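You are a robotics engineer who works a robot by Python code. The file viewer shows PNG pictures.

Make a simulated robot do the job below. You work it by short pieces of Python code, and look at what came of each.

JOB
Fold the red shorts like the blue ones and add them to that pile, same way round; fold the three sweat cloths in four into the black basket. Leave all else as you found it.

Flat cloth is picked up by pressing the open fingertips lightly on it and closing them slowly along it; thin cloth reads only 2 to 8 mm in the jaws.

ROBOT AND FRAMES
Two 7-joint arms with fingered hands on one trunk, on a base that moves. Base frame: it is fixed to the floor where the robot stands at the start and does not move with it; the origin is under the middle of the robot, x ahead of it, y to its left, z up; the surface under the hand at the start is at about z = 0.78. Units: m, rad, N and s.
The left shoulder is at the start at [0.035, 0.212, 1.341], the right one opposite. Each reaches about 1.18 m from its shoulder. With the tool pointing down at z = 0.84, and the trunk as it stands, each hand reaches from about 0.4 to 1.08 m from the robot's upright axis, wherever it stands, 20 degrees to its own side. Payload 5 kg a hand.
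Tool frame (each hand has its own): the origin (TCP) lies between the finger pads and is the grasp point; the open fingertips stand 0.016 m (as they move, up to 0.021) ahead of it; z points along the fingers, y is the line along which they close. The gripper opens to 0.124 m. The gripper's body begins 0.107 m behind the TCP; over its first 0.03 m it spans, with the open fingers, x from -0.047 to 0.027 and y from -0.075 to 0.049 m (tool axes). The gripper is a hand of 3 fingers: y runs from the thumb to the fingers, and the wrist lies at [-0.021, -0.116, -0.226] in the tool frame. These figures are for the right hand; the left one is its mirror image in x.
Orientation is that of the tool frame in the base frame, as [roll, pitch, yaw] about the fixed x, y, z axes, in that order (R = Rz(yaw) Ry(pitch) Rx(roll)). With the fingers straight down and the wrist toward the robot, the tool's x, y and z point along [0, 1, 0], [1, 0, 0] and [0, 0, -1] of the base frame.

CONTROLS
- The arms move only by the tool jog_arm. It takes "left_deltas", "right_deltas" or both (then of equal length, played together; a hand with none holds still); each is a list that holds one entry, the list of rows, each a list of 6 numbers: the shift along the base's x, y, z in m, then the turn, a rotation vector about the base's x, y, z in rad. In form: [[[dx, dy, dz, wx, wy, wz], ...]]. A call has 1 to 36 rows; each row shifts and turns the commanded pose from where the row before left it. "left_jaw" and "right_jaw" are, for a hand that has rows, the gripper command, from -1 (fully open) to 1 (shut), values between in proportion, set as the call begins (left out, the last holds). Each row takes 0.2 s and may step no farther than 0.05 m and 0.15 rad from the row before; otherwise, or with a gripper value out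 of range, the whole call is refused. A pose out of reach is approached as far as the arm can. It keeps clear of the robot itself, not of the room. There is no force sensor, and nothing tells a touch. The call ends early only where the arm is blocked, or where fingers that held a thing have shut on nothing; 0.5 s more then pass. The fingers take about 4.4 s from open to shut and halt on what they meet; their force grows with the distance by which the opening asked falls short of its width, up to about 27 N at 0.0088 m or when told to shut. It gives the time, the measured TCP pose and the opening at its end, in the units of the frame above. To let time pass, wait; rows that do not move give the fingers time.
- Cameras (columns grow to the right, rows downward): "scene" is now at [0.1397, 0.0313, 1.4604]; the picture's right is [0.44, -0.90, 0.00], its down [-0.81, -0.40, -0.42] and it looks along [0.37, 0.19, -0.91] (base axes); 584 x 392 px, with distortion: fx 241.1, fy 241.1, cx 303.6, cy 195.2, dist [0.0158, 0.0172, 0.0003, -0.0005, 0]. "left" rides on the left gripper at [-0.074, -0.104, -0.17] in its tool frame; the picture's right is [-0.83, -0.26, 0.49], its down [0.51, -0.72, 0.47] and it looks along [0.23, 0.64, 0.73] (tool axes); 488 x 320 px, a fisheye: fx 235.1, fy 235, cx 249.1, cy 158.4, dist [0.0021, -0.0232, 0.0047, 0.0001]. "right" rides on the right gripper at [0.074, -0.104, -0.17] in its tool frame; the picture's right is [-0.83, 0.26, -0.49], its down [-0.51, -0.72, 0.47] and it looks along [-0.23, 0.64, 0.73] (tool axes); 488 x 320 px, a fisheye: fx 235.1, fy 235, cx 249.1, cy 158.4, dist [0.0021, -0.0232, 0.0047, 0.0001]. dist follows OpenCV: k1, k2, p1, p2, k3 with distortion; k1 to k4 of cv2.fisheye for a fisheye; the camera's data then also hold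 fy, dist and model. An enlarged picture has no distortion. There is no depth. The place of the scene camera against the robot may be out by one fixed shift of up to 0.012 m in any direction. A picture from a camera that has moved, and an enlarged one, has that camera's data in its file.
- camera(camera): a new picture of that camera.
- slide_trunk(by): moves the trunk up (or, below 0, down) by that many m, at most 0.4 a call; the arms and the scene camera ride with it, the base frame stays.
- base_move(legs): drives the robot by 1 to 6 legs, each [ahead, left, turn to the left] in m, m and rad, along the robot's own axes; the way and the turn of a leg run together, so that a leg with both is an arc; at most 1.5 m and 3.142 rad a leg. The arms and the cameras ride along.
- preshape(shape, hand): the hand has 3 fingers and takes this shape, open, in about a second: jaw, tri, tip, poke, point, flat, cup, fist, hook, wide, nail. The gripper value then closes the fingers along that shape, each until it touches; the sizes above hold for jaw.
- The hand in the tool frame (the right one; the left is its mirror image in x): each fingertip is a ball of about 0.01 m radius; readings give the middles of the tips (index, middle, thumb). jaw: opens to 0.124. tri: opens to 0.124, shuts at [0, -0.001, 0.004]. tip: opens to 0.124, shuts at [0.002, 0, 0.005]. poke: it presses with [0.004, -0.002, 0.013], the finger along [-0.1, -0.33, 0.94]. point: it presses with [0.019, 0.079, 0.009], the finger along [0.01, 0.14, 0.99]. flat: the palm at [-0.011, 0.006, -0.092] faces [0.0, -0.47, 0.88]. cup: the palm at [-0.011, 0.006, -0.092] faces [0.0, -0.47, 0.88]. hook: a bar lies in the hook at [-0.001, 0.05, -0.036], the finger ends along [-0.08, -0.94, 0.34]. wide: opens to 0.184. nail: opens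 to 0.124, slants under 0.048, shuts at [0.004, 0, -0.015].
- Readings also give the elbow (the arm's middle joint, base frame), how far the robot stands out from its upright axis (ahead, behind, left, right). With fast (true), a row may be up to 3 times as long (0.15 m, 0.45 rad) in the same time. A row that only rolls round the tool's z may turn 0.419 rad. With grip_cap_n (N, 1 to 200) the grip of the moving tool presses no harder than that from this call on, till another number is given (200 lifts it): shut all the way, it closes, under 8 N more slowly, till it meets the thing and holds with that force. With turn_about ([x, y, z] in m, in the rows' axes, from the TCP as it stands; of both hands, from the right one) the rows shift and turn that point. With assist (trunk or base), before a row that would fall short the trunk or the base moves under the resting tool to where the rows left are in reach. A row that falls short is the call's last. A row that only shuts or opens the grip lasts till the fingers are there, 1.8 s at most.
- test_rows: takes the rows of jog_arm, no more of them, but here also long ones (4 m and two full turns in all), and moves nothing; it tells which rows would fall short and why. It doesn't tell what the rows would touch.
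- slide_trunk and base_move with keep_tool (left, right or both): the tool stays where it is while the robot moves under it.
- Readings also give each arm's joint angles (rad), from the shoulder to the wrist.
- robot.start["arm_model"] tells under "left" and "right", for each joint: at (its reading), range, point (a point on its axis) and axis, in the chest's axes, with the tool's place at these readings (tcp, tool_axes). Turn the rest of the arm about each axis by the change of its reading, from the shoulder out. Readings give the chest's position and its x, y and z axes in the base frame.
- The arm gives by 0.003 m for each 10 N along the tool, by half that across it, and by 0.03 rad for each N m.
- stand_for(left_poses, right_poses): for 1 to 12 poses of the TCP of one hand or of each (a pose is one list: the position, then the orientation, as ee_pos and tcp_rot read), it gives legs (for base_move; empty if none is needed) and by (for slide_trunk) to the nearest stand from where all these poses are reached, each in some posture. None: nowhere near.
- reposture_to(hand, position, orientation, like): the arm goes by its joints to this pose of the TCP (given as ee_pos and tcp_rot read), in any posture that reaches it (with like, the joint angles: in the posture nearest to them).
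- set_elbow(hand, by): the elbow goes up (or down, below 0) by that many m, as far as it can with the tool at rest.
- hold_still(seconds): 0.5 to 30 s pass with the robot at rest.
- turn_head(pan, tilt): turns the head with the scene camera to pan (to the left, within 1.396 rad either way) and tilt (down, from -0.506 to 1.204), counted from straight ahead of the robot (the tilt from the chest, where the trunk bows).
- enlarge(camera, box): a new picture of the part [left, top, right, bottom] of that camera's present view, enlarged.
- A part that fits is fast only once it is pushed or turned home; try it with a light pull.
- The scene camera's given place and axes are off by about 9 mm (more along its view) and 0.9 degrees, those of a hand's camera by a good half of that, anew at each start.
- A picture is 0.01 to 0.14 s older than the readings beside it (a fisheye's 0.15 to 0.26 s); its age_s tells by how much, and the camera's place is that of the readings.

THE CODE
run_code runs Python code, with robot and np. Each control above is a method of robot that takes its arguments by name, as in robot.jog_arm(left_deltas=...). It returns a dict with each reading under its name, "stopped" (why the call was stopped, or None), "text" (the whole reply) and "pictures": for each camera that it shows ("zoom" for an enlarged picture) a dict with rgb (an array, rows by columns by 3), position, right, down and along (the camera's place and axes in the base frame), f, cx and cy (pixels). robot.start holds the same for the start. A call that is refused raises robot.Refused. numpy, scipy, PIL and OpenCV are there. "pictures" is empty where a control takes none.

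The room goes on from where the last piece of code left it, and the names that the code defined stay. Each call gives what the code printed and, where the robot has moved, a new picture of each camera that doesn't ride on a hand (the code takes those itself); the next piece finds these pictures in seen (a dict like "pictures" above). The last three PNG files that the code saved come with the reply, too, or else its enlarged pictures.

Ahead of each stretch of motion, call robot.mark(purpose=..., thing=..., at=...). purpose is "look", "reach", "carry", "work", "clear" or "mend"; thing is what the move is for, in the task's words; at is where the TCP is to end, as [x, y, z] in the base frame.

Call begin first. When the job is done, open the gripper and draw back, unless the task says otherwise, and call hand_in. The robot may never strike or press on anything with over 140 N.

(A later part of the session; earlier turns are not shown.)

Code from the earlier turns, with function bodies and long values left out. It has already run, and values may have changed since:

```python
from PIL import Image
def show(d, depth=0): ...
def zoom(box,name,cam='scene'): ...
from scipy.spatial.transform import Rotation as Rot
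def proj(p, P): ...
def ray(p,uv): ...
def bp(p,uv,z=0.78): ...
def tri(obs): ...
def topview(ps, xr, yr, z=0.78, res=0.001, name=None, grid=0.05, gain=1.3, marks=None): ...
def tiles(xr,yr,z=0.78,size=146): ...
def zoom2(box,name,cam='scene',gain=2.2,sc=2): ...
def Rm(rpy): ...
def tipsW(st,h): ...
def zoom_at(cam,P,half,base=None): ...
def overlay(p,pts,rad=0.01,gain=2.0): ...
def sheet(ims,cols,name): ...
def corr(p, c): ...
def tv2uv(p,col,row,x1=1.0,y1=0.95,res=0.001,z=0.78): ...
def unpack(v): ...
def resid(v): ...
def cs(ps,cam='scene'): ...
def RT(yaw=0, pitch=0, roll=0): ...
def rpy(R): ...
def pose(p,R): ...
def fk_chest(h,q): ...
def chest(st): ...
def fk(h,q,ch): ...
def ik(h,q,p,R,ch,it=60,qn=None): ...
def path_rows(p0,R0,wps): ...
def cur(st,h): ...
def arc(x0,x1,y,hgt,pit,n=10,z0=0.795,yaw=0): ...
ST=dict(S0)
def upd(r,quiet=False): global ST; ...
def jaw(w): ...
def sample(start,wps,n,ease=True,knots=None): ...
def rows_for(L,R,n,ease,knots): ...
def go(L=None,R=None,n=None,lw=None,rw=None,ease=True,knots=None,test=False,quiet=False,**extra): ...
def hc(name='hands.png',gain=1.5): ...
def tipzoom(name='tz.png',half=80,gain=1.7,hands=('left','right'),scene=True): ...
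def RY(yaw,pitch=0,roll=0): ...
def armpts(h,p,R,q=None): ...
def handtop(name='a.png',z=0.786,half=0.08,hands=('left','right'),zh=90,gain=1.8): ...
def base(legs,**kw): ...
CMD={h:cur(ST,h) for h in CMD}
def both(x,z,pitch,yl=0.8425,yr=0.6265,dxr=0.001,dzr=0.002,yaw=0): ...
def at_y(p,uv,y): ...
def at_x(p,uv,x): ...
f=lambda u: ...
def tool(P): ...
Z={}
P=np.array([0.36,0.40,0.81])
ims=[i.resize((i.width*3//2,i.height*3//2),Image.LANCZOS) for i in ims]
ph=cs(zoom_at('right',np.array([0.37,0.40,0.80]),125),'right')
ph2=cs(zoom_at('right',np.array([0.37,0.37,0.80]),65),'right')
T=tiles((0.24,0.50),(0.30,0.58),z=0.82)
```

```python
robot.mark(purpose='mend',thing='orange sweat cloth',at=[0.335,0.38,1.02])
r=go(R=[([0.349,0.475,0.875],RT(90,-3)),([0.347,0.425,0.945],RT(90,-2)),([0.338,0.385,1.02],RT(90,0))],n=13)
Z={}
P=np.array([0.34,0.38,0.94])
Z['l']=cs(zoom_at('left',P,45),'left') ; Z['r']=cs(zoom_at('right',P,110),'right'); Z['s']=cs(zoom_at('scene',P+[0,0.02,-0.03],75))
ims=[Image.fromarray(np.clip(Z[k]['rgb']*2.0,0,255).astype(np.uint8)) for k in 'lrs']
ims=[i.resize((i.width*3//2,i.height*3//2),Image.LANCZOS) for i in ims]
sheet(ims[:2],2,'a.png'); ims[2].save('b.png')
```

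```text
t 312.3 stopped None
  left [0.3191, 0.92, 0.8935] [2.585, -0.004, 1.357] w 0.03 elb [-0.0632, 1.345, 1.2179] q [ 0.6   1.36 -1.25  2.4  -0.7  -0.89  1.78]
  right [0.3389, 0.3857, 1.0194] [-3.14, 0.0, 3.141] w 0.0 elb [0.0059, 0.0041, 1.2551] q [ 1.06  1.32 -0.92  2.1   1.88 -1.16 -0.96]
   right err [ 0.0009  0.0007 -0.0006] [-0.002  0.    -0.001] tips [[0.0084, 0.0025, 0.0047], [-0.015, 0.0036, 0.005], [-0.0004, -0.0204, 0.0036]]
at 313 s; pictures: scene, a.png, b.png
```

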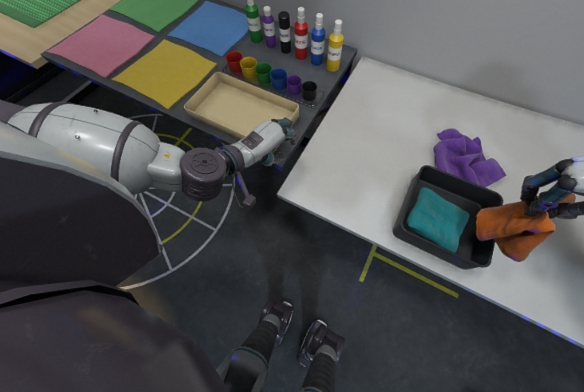

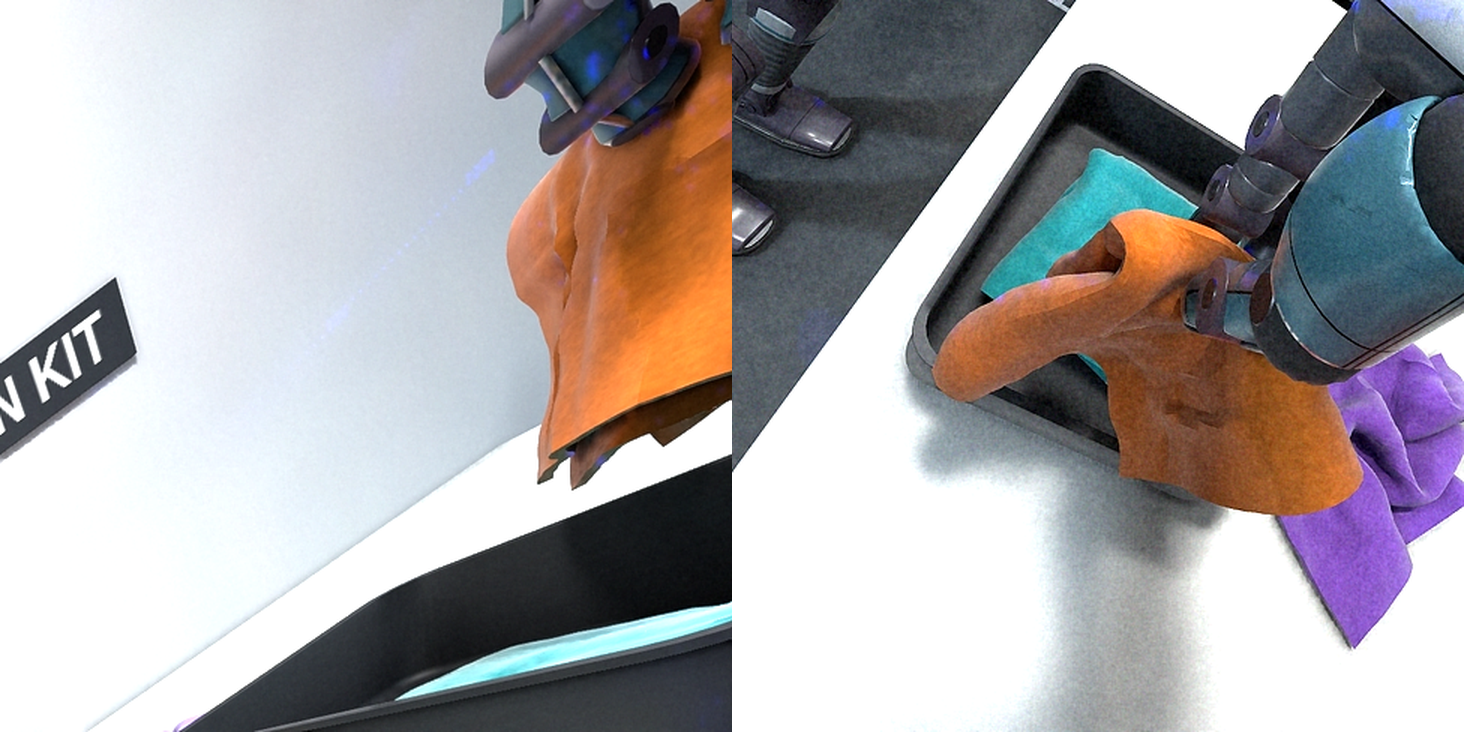

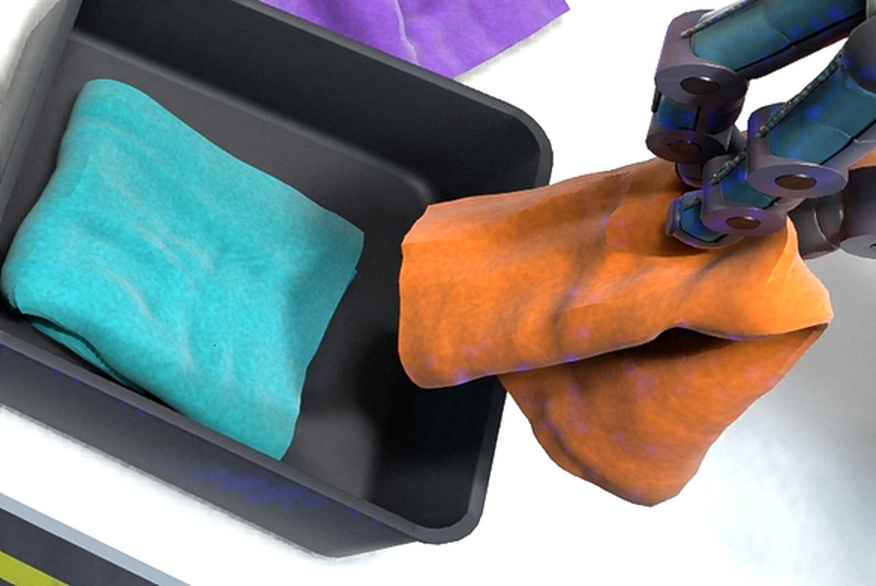

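```python
print('corner',tri([(Z['l'],f((550,455))),(Z['s'],f((403,243)))]))
print('corner b',tri([(Z['l'],f((550,455))),(Z['s'],f((428,205)))]))
print('corner in',tri([(Z['l'],f((539,484))),(Z['s'],f((428,205)))]))
print('corner R',tri([(Z['l'],f((573,489))),(Z['r'],f((388,476)))]))
for uv in [(400,290),(400,345),(420,385),(450,385)]:
    print(uv,[np.round(bp(Z['s'],f(uv),z)[0],3).tolist() for z in (0.89,0.90,0.91)])
for uv in [(640,405),(732,372)]:
    print(uv,[np.round(at_y(Z['l'],f(uv),y),3).tolist() for y in (0.39,0.41,0.43)])
print('R crease end',tri([(Z['r'],f((222,398))),(Z['s'],f((655,503)))]))
print('L crease',[np.round(bp(Z['r'],f((318,275)),z)[0],3).tolist() for z in (0.89,0.91,0.95)])
Z['l2']=cs(zoom_at('left',np.array([0.30,0.39,0.93]),35),'left')
pl=robot.camera(camera='left')['pictures']['left']
Image.fromarray(np.clip(pl['rgb'][:160,330:]*1.8,0,255).astype(np.uint8)).resize((948,960),Image.LANCZOS).save('a.png')
```

```text
corner (array([0.3592, 0.4173, 0.9021]), [array([15.9, -4.6]), array([  0.4, -10. ])])
corner b (array([0.3708, 0.4106, 0.9035]), [array([-4.7,  1.3]), array([-0.2,  3.2])])
corner in (array([0.3783, 0.4041, 0.8915]), [array([-6. ,  1.5]), array([-0.3,  4.1])])
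corner R (array([0.3901, 0.3344, 0.8638]), [array([20.5, -5.2]), array([12.2, -0.8])])
(400, 290) [[0.339, 0.407, 0.89], [0.333, 0.412, 0.9], [0.327, 0.418, 0.91]]
(400, 345) [[0.315, 0.403, 0.89], [0.309, 0.408, 0.9], [0.304, 0.413, 0.91]]
(420, 385) [[0.302, 0.392, 0.89], [0.297, 0.398, 0.9], [0.291, 0.403, 0.91]]
(450, 385) [[0.307, 0.382, 0.89], [0.302, 0.387, 0.9], [0.296, 0.393, 0.91]]
(640, 405) [[0.355, 0.39, 0.903], [0.346, 0.41, 0.906], [0.337, 0.43, 0.909]]
(732, 372) [[0.335, 0.39, 0.898], [0.327, 0.41, 0.902], [0.319, 0.43, 0.905]]
R crease end (array([0.2831, 0.3239, 0.9191]), [array([-6.1,  0.7]), array([-1.4, -6. ])])
L crease [[0.302, 0.396, 0.89], [0.299, 0.388, 0.91], [0.294, 0.373, 0.95]]
at 314 s; pictures: a.png
```

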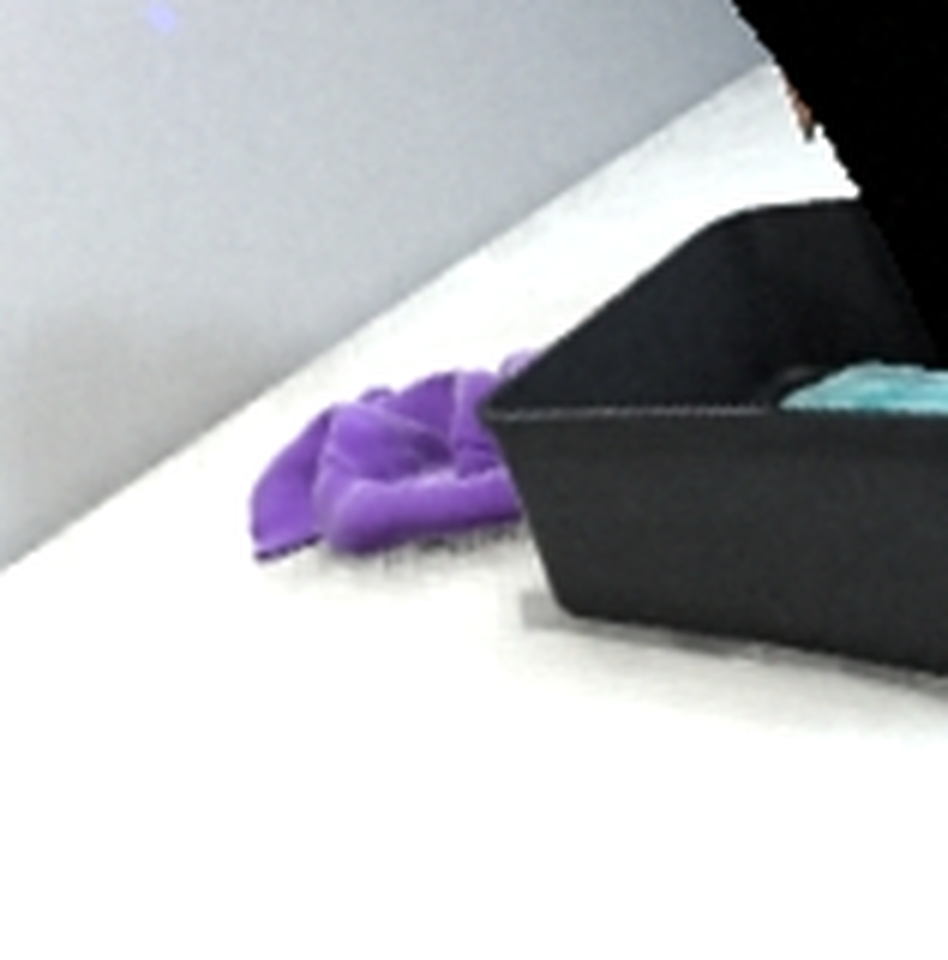

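```python
robot.mark(purpose='mend',thing='orange sweat cloth',at=[0.342,0.375,0.905])
WR=[([0.337,0.32,1.02],RT(90,-2)),([0.336,0.283,0.985],RT(90,-5)),([0.337,0.29,0.945],RT(90,-10)),([0.340,0.33,0.92],RT(90,-16)),([0.343,0.375,0.902],RT(90,-20))]
r=go(R=WR,n=16)
Z={}
P=np.array([0.34,0.34,0.85])
Z['r']=cs(zoom_at('right',P,100),'right'); Z['s']=cs(zoom_at('scene',P,50))
ims=[Image.fromarray(np.clip(Z[k]['rgb']*1.8,0,255).astype(np.uint8)) for k in 'rs']
ims=[i.resize((i.width*3//2,i.height*3//2),Image.LANCZOS) for i in ims]
sheet(ims,2,'a.png')
```

```text
t 317.9 stopped None
  left [0.3193, 0.9199, 0.8938] [2.585, -0.004, 1.357] w 0.03 elb [-0.063, 1.3451, 1.217] q [ 0.6   1.36 -1.25  2.4  -0.7  -0.89  1.78]
  right [0.3441, 0.3754, 0.9024] [-2.799, 0.0, 3.141] w 0.0 elb [0.052, 0.033, 1.198] q [ 1.05  1.17 -1.07  2.08  1.41 -1.27 -0.76]
   right err [0.0011 0.0004 0.0004] [ 0.006 -0.    -0.001] tips [[0.0084, 0.0025, 0.0047], [-0.015, 0.0036, 0.005], [-0.0004, -0.0204, 0.0036]]
at 319 s; pictures: scene, a.png
```

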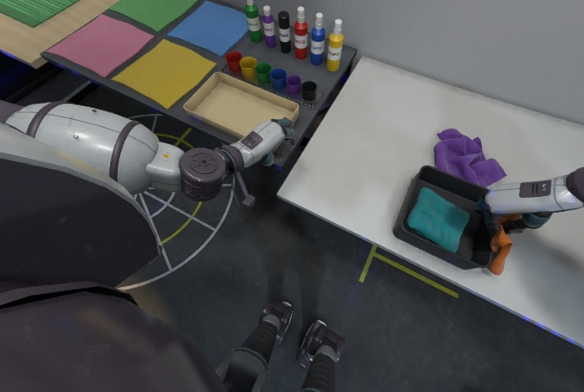

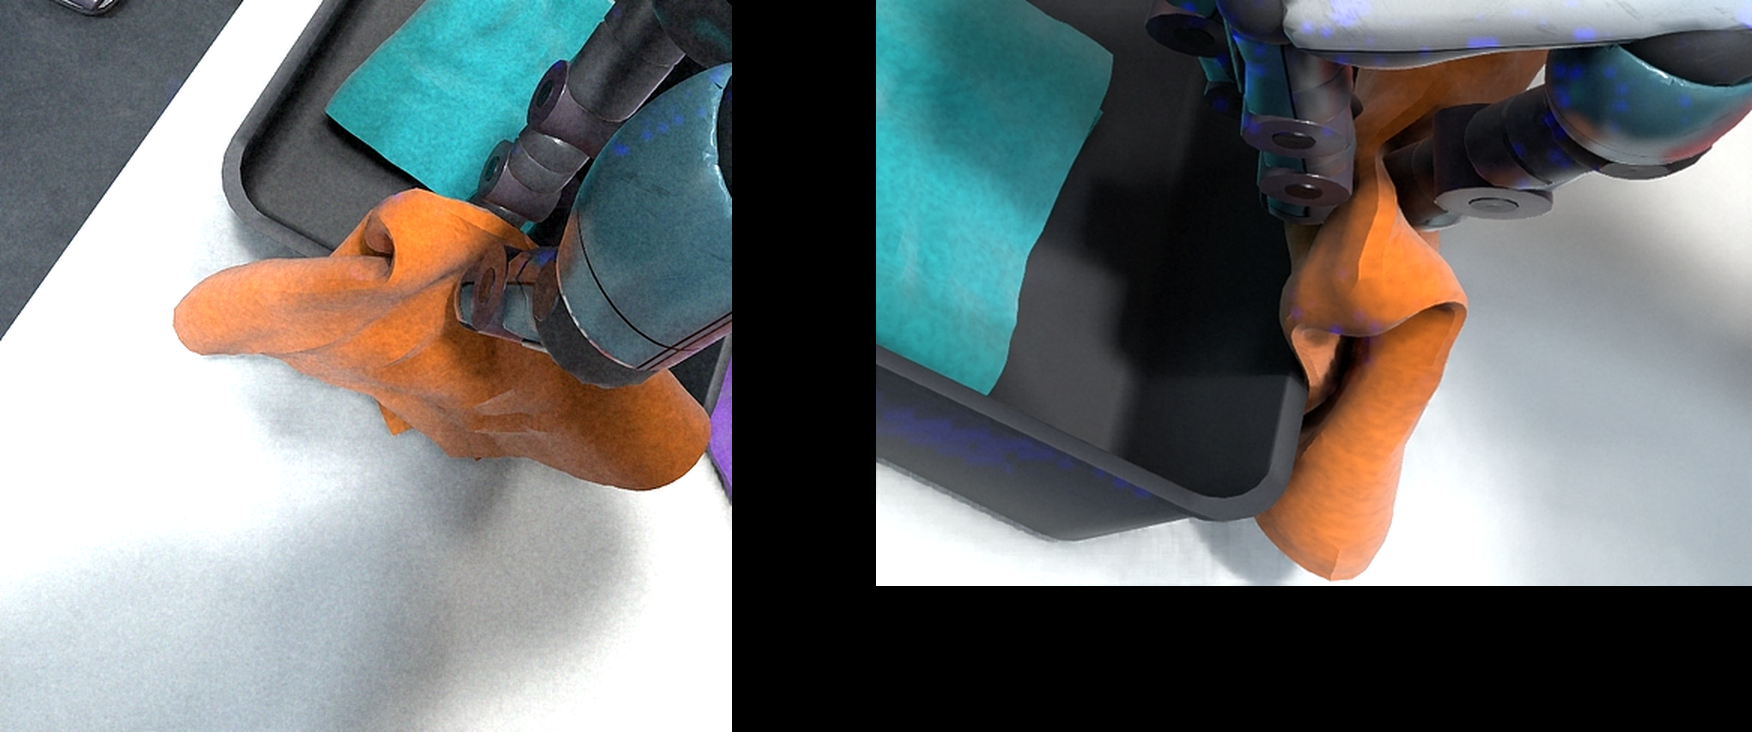

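```python
robot.mark(purpose='mend',thing='orange sweat cloth',at=[0.35,0.435,0.89])
r=go(R=[([0.35,0.43,0.892],RT(90,-20))],n=6)
Z={}
P=np.array([0.34,0.36,0.85])
Z['r']=cs(zoom_at('right',P,100),'right'); Z['s']=cs(zoom_at('scene',P,50))
ims=[Image.fromarray(np.clip(Z[k]['rgb']*1.8,0,255).astype(np.uint8)) for k in 'rs']
ims=[i.resize((i.width*3//2,i.height*3//2),Image.LANCZOS) for i in ims]
sheet(ims,2,'a.png')
p=cs(zoom_at('left',np.array([0.35,0.38,0.86]),35),'left'); Image.fromarray(np.clip(p['rgb']*2.2,0,255).astype(np.uint8)).resize((800,800)).save('b.png')
```

```text
t 320.1 stopped None
  left [0.3192, 0.92, 0.8937] [2.585, -0.004, 1.357] w 0.03 elb [-0.063, 1.3451, 1.217] q [ 0.6   1.36 -1.25  2.4  -0.7  -0.89  1.78]
  right [0.3512, 0.4304, 0.8921] [-2.792, 0.002, -3.141] w 0.0 elb [0.087, 0.0601, 1.1661] q [ 1.06  1.06 -1.09  2.08  1.33 -1.31 -0.65]
   right err [0.0012 0.0004 0.0001] [-0.001 -0.002  0.001] tips [[0.0084, 0.0025, 0.0047], [-0.015, 0.0036, 0.005], [-0.0004, -0.0204, 0.0036]]
at 321 s; pictures: scene, a.png, b.png
```

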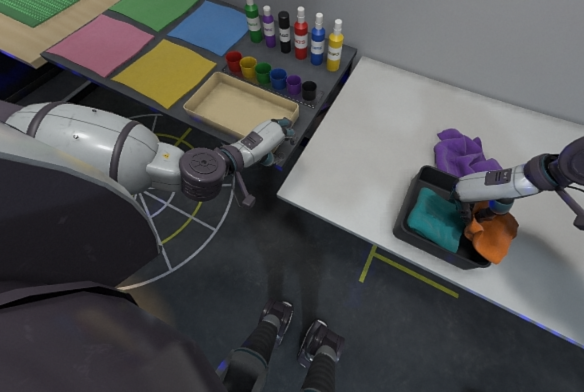

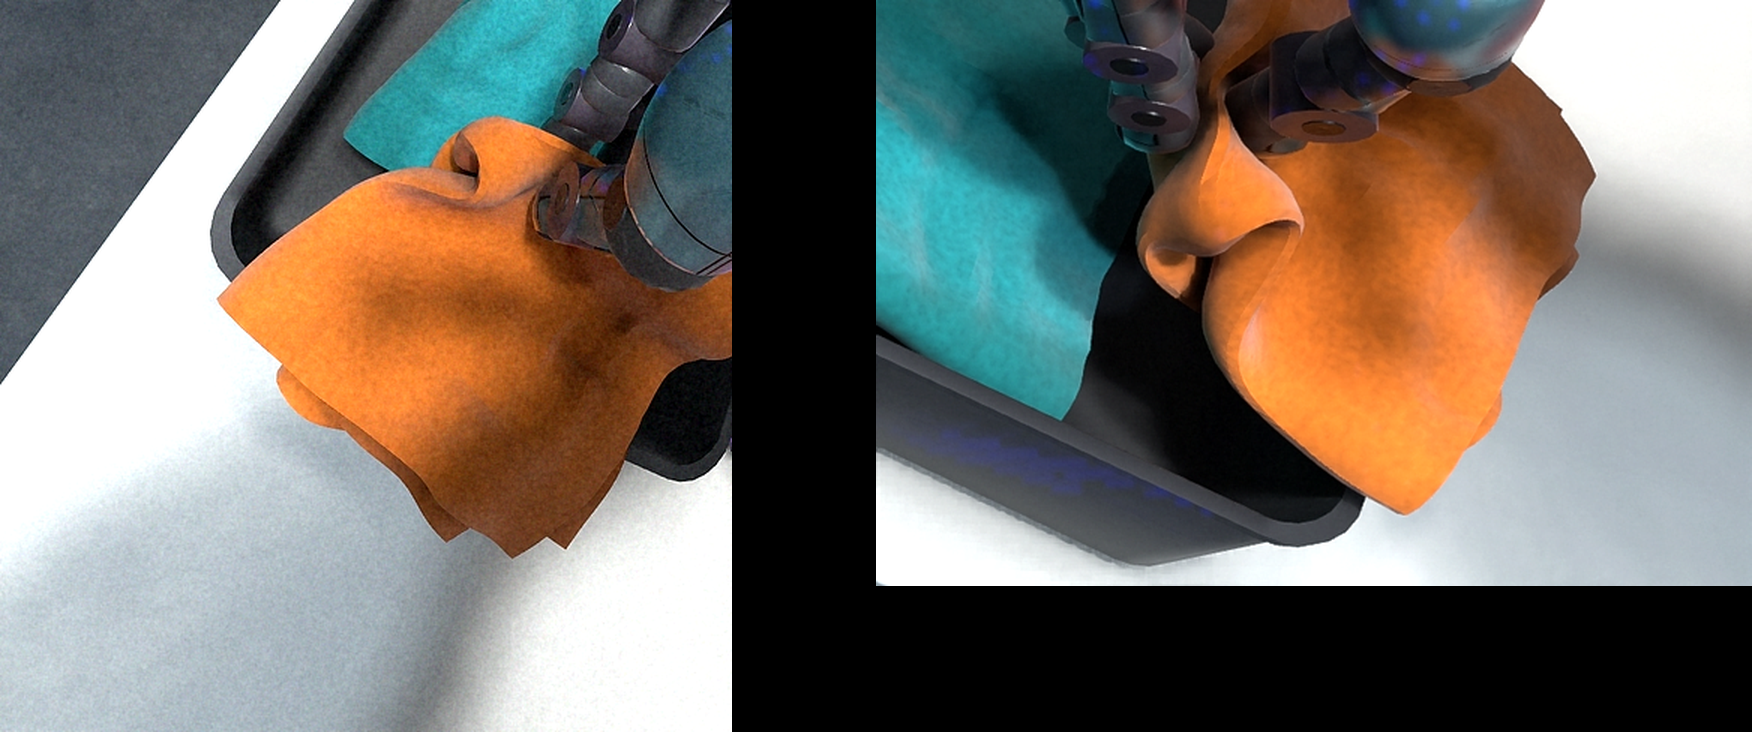

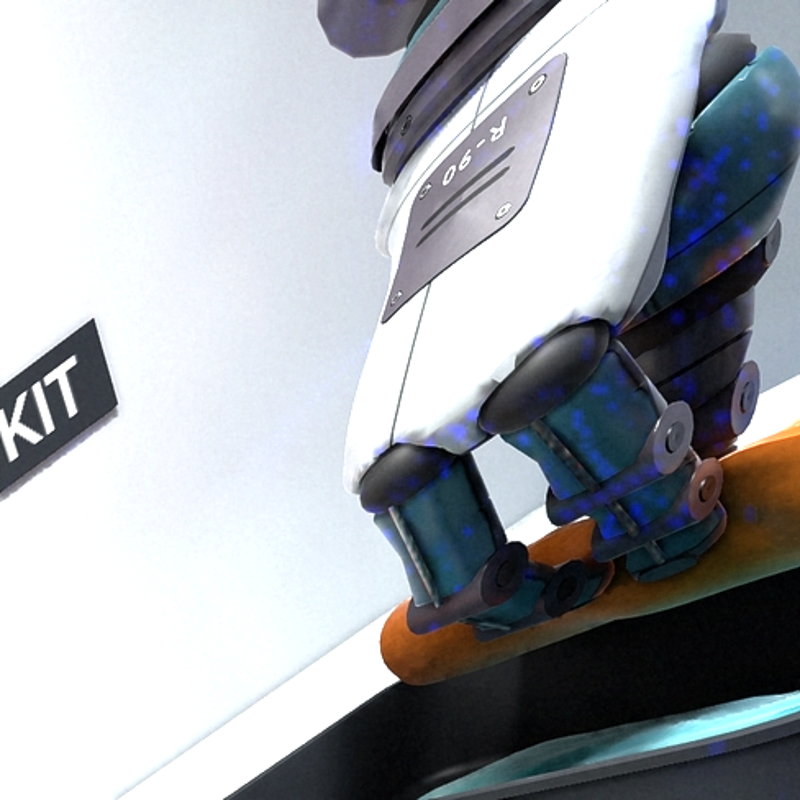

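```python
def RH(z,y):
    z=np.array(z,float); z/=np.linalg.norm(z); y=np.array(y,float); y-=z*(y@z); y/=np.linalg.norm(y)
    return np.stack([np.cross(y,z),y,z],1)
for P,Rr in [([0.45,0.76,0.92],RH([1,0,0],[0,1,0])),([0.45,0.76,0.92],RH([0.87,-0.5,0],[0,1,0])),([0.45,0.76,0.92],RH([0.8,-0.45,-0.35],[0,1,0])),([0.38,0.76,0.92],RH([0.87,-0.5,-0.2],[0,1,0]))]:
    q,e,pts=armpts('left',P,Rr); print(P,np.round(q,2),round(e,4),np.round(pts,2).tolist())
q,e,pts=armpts('right',[0.52,0.70,1.02],RT(90,0)); print(np.round(q,2),round(e,4),np.round(pts,2).tolist())
```

```text
[0.45, 0.76, 0.92] [ 0.31  0.24 -0.82  1.87 -1.36 -1.5   2.97] 0.0079 [[-0.11, 0.8, 1.34], [-0.11, 0.88, 1.34], [-0.11, 0.92, 1.2], [-0.07, 0.97, 0.87], [0.03, 0.87, 0.86], [0.22, 0.64, 0.9], [0.27, 0.68, 0.9]]
[0.45, 0.76, 0.92] [ 0.09  0.34 -0.54  2.02 -1.26 -0.76  2.97] 0.0019 [[-0.11, 0.8, 1.34], [-0.11, 0.88, 1.34], [-0.14, 0.93, 1.21], [-0.17, 1.03, 0.88], [-0.04, 0.95, 0.87], [0.2, 0.77, 0.9], [0.25, 0.78, 0.9]]
[0.45, 0.76, 0.92] [ 0.5   0.64 -0.96  2.2  -0.56 -1.4   2.79] 0.0001 [[-0.11, 0.8, 1.34], [-0.11, 0.88, 1.34], [-0.09, 0.97, 1.23], [-0.0, 1.15, 0.95], [0.08, 1.03, 0.95], [0.21, 0.76, 1.0], [0.26, 0.77, 0.98]]
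[0.38, 0.76, 0.92] [ 0.35  0.7  -1.03  2.24 -0.9  -1.32  2.97] 0.0002 [[-0.11, 0.8, 1.34], [-0.11, 0.88, 1.34], [-0.11, 0.98, 1.23], [-0.07, 1.17, 0.96], [0.01, 1.04, 0.93], [0.13, 0.77, 0.96], [0.18, 0.78, 0.94]]
[ 1.3   0.51 -1.01  1.66  1.48 -1.33 -0.61] 0.0 [[-0.11, 0.54, 1.34], [-0.11, 0.46, 1.34], [-0.01, 0.39, 1.28], [0.27, 0.25, 1.13], [0.37, 0.35, 1.16], [0.54, 0.58, 1.25], [0.54, 0.62, 1.2]]
at 321 s; pictures: none, as the robot has not moved
```

```python
robot.mark(purpose='mend',thing='orange sweat cloth',at=[0.45,0.68,1.02])
RLc=RH([0.64,-0.64,-0.42],[0.7,0.7,0])
WR=[([0.352,0.43,0.95],RT(90,-12)),([0.36,0.46,1.02],RT(84,-4)),([0.41,0.58,1.035],RT(62,0)),([0.45,0.68,1.02],RT(45,0))]
from scipy.spatial.transform import Slerp
sl=Slerp([0,1],Rot.from_matrix([CMD['left'][1],RLc]))
WL=[([0.325,0.905,0.905],sl(0.1).as_matrix()),([0.335,0.87,0.925],sl(0.4).as_matrix()),([0.35,0.825,0.945],sl(0.75).as_matrix()),([0.368,0.78,0.955],RLc)]
go(L=WL,R=WR,n=20,test=True)
r=go(L=WL,R=WR,n=20,lw=0.05)
ps=hc()
Z={}
P=np.array([0.44,0.69,0.94])
Z['l']=cs(zoom_at('left',P,80),'left') ; Z['r']=cs(zoom_at('right',P,90),'right'); Z['s']=cs(zoom_at('scene',P,55))
ims=[Image.fromarray(np.clip(Z[k]['rgb']*2.0,0,255).astype(np.uint8)) for k in 'lrs']
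ims=[i.resize((i.width*3//2,i.height*3//2),Image.LANCZOS) for i in ims]
sheet(ims[:2],2,'a.png'); ims[2].save('b.png')
```

```text
TEST 0.027 0.092 every row is in reach
left fingertips at the last pose, as now bent (base frame): [[0.39, 0.791, 0.959], [0.383, 0.8, 0.938], [0.351, 0.76, 0.952]]
right fingertips at the last pose, as now bent (base frame): [[0.447, 0.689, 1.015], [0.463, 0.672, 1.015], [0.436, 0.667, 1.016]]
t 325.1 stopped None
  left [0.3674, 0.7797, 0.9542] [3.137, 1.138, 2.346] w 0.0495 elb [-0.0312, 1.2601, 1.0559] q [ 0.5   0.97 -1.08  2.4  -0.57 -1.16  2.71]
  right [0.4505, 0.681, 1.0198] [3.142, 0.0, 2.36] w 0.0 elb [0.218, 0.1911, 1.124] q [ 1.21  0.66 -1.06  2.1   0.9  -1.3   0.46]
   left err [-0.0006 -0.0003 -0.0008] [ 0.    -0.003 -0.006] tips [[-0.0078, 0.0341, 0.0048], [0.0158, 0.0342, 0.0051], [-0.0009, -0.0358, 0.0036]]
   right err [ 0.0005  0.001  -0.0002] [-0.     0.     0.004] tips [[0.0085, 0.0028, 0.0047], [-0.016, 0.0053, 0.0056], [-0.0026, -0.0196, 0.0044]]
at 327 s; pictures: scene, hands.png, a.png, b.png
```

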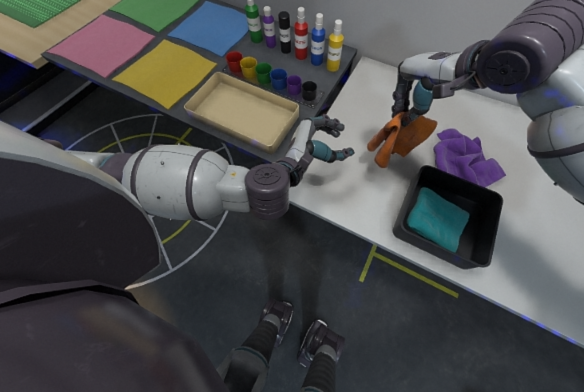

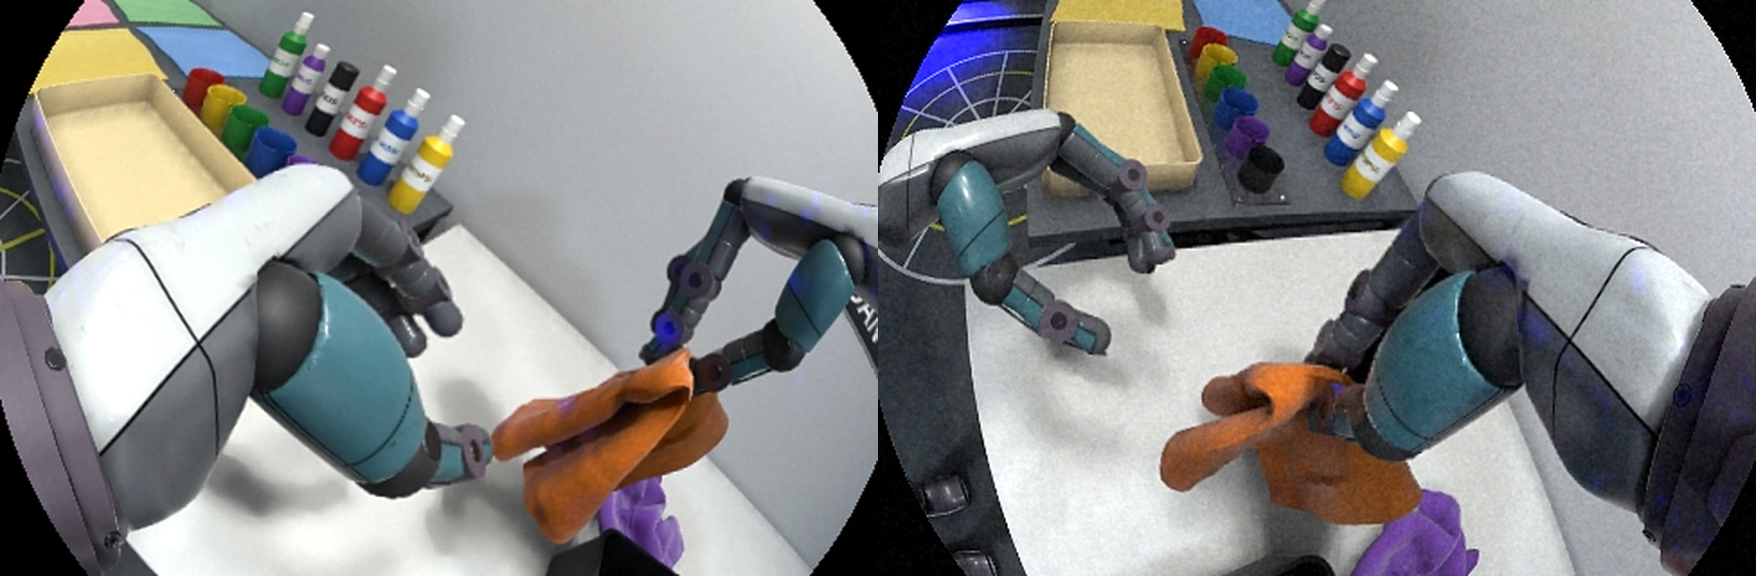

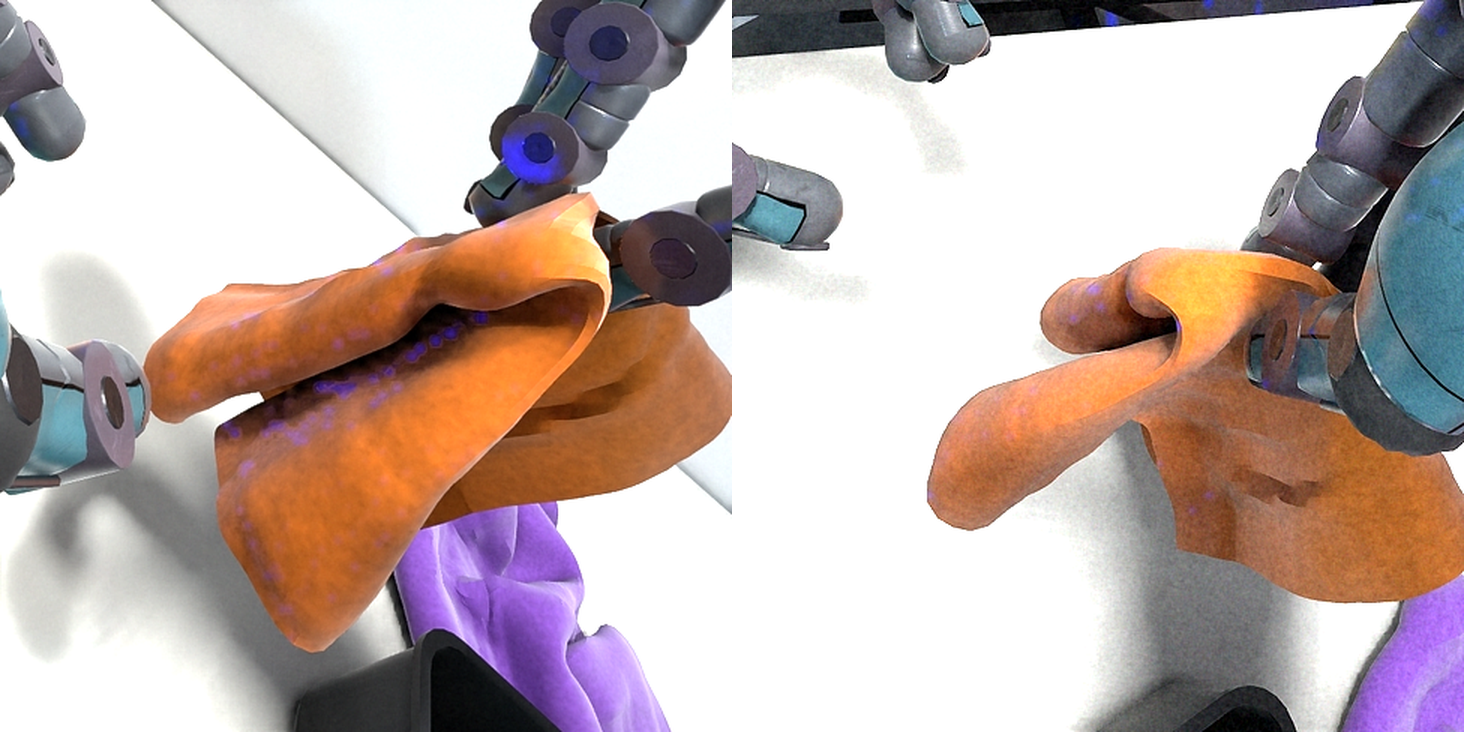

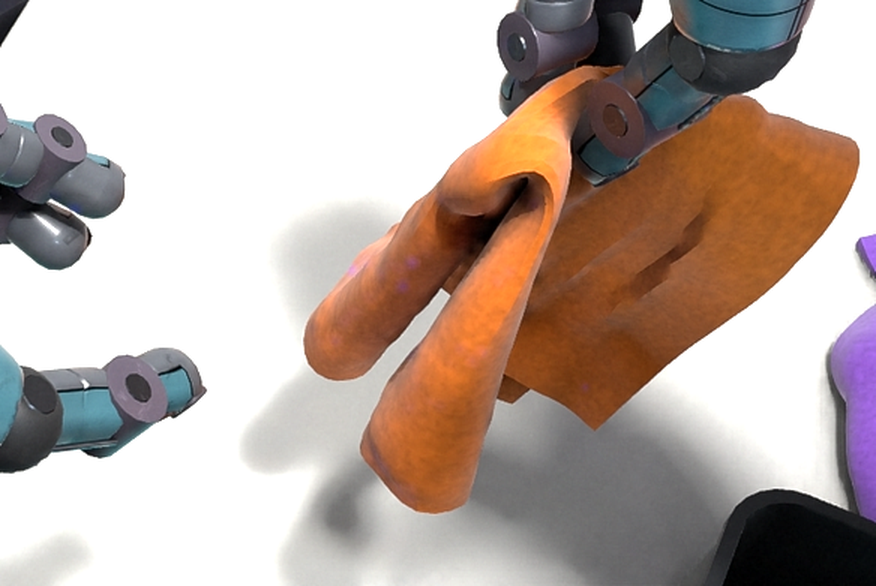

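```python
robot.mark(purpose='mend',thing='orange sweat cloth',at=[0.43,0.62,1.03])
Rp=RT(-20,35)
sl=Slerp([0,1],Rot.from_matrix([CMD['left'][1],Rp]))
WL=[([0.355,0.83,0.945],sl(0.4).as_matrix()),([0.35,0.875,0.93],Rp)]
WR=[([0.44,0.65,1.028],RT(72,0,14)),([0.425,0.62,1.03],RT(100,0,28))]
r=go(L=WL,R=WR,n=13)
Z={}
P=np.array([0.42,0.62,0.95])
Z['l']=cs(zoom_at('left',P,70),'left') ; Z['r']=cs(zoom_at('right',P,100),'right'); Z['s']=cs(zoom_at('scene',P,55))
ims=[Image.fromarray(np.clip(Z[k]['rgb']*2.0,0,255).astype(np.uint8)) for k in 'lrs']
ims=[i.resize((i.width*3//2,i.height*3//2),Image.LANCZOS) for i in ims]
sheet(ims[:2],2,'a.png'); ims[2].save('b.png')
```

```text
TEST 0.011 0.153 every row is in reach
left fingertips at the last pose, as now bent (base frame): [[0.375, 0.857, 0.944], [0.384, 0.879, 0.944], [0.323, 0.885, 0.906]]
right fingertips at the last pose, as now bent (base frame): [[0.416, 0.621, 1.029], [0.436, 0.628, 1.017], [0.43, 0.602, 1.025]]
Traceback (most recent call last):
  File "code125", line 7, in <module>
    r=go(L=WL,R=WR,n=13)
  File "code12", line 31, in go
    raise RuntimeError('not run')
RuntimeError: not run
at 327 s; pictures: scene
```

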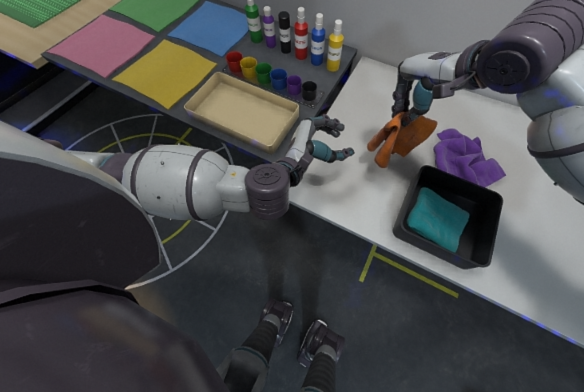

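```python
r=go(L=WL,R=WR,n=16)
Z={}
P=np.array([0.42,0.62,0.95])
Z['l']=cs(zoom_at('left',P,70),'left') ; Z['r']=cs(zoom_at('right',P,100),'right'); Z['s']=cs(zoom_at('scene',P,55))
ims=[Image.fromarray(np.clip(Z[k]['rgb']*2.0,0,255).astype(np.uint8)) for k in 'lrs']
ims=[i.resize((i.width*3//2,i.height*3//2),Image.LANCZOS) for i in ims]
sheet(ims[:2],2,'a.png'); ims[2].save('b.png')
```

```text
t 330.5 stopped None
  left [0.3495, 0.8751, 0.9292] [2.529, 0.0, 1.215] w 0.0498 elb [-0.0421, 1.339, 1.2111] q [ 0.72  1.32 -1.27  2.4  -0.66 -0.76  1.71]
  right [0.426, 0.6207, 1.0299] [3.136, -0.489, -2.968] w 0.0 elb [0.2531, 0.2261, 1.14] q [ 1.29  0.58 -1.02  1.59  1.9  -1.65 -0.62]
   left err [-0.0005  0.0001 -0.0008] [-0.001 -0.002 -0.007] tips [[-0.0078, 0.0341, 0.0048], [0.0158, 0.0342, 0.0051], [-0.0009, -0.0358, 0.0036]]
   right err [ 0.001   0.0007 -0.0001] [ 0.005  0.001 -0.004] tips [[0.0084, 0.0032, 0.0049], [-0.015, 0.003, 0.0057], [0.0007, -0.0203, 0.0039]]
at 332 s; pictures: scene, a.png, b.png
```

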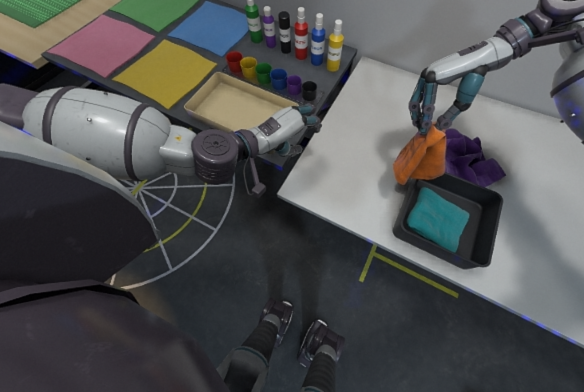

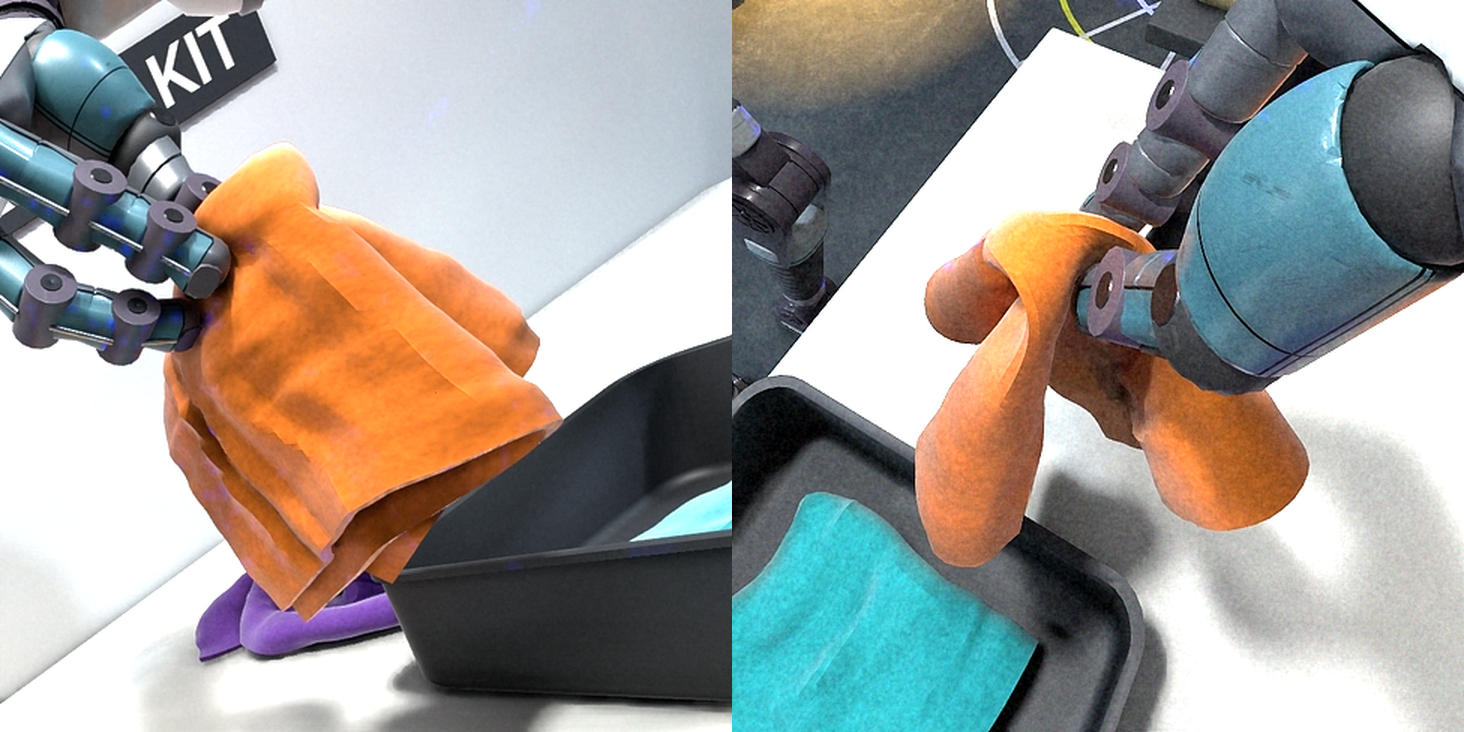

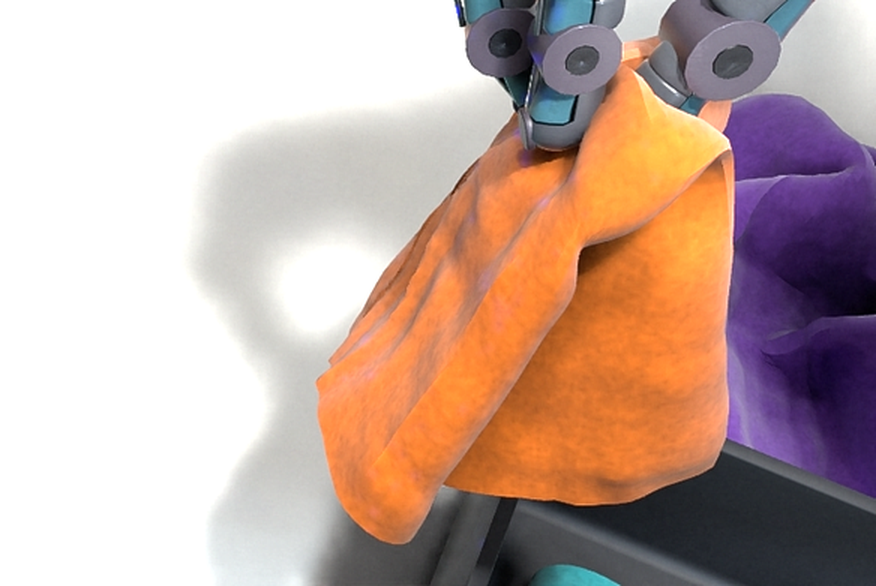

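```python
print(ST['time'],CMD['right'][0],CMD['left'][0])
P=np.array([0.42,0.635,0.905])
Z['l2']=cs(zoom_at('left',P,42),'left')
Image.fromarray(np.clip(Z['l2']['rgb']*1.9,0,255).astype(np.uint8)).resize((1098,1098),Image.LANCZOS).save('a.png')
f=lambda u:np.array(u)/1.5
print('L crease end',tri([(Z['l'],f((558,425))),(Z['s'],f((405,542))),(Z['r'],f((210,330)))]))
print('shoulder',tri([(Z['l'],f((350,512))),(Z['s'],f((318,383)))]))
print('R crease end',tri([(Z['l'],f((538,350))),(Z['s'],f((722,455))),(Z['r'],f((250,565)))]))
```

```text
330.5 [0.425 0.62  1.03 ] [0.35  0.875 0.93 ]
L crease end (array([0.3466, 0.5966, 0.9173]), [array([-11.7,   5.7]), array([-1.9, -1.3]), array([-8.2,  2. ])])
shoulder (array([0.3845, 0.6372, 0.9213]), [array([-2.7,  0. ]), array([0.3, 2.7])])
R crease end (array([0.4047, 0.5246, 0.9284]), [array([-32.1,   8.8]), array([-15.2,   7.7]), array([-26.4,  15.1])])
at 333 s; pictures: a.png
```

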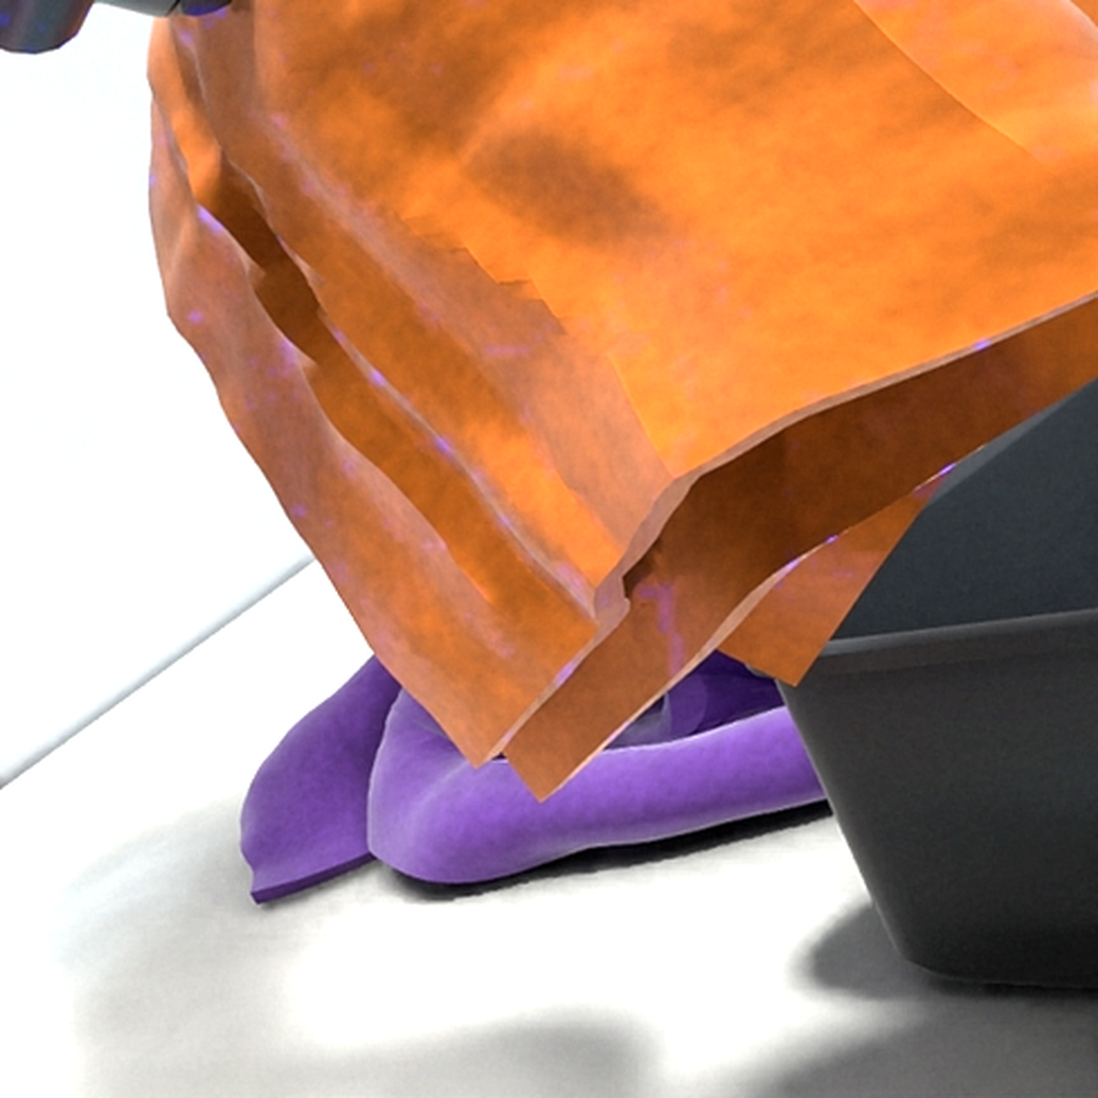

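```python
robot.mark(purpose='mend',thing='orange sweat cloth',at=[0.358,0.435,0.892])
WR=[([0.42,0.47,1.045],RT(105,0,28)),([0.415,0.32,1.035],RT(110,-2,28)),([0.412,0.275,0.995],RT(112,-5,28)),([0.405,0.29,0.955],RT(112,-9,28)),([0.39,0.335,0.928],RT(108,-14,24)),([0.373,0.385,0.908],RT(101,-18,16)),([0.358,0.435,0.893],RT(94,-18,8))]
go(R=WR,n=28,test=True)
r=go(R=WR,n=28)
Z={}
P=np.array([0.36,0.37,0.85])
Z['r']=cs(zoom_at('right',P,110),'right'); Z['s']=cs(zoom_at('scene',P,55))
ims=[Image.fromarray(np.clip(Z[k]['rgb']*1.8,0,255).astype(np.uint8)) for k in 'rs']
ims=[i.resize((i.width*3//2,i.height*3//2),Image.LANCZOS) for i in ims]
sheet(ims,2,'a.png')
```

```text
TEST 0.032 0.057 every row is in reach
right fingertips at the last pose, as now bent (base frame): [[0.35, 0.437, 0.888], [0.373, 0.438, 0.885], [0.359, 0.416, 0.895]]
t 338.9 stopped None
  left [0.349, 0.8746, 0.9292] [2.529, 0.003, 1.214] w 0.0498 elb [-0.042, 1.3389, 1.21] q [ 0.72  1.32 -1.27  2.4  -0.66 -0.76  1.72]
  right [0.3587, 0.4359, 0.8927] [-2.825, -0.131, -3.11] w 0.0 elb [0.1169, 0.0721, 1.1809] q [ 1.19  1.02 -1.22  1.97  1.5  -1.34 -0.72]
   right err [ 0.0007  0.0009 -0.0003] [ 0.    -0.002  0.005] tips [[0.008, 0.0018, 0.0048], [-0.015, 0.003, 0.0057], [0.0, -0.0198, 0.0043]]
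at 340 s; pictures: scene, a.png
```

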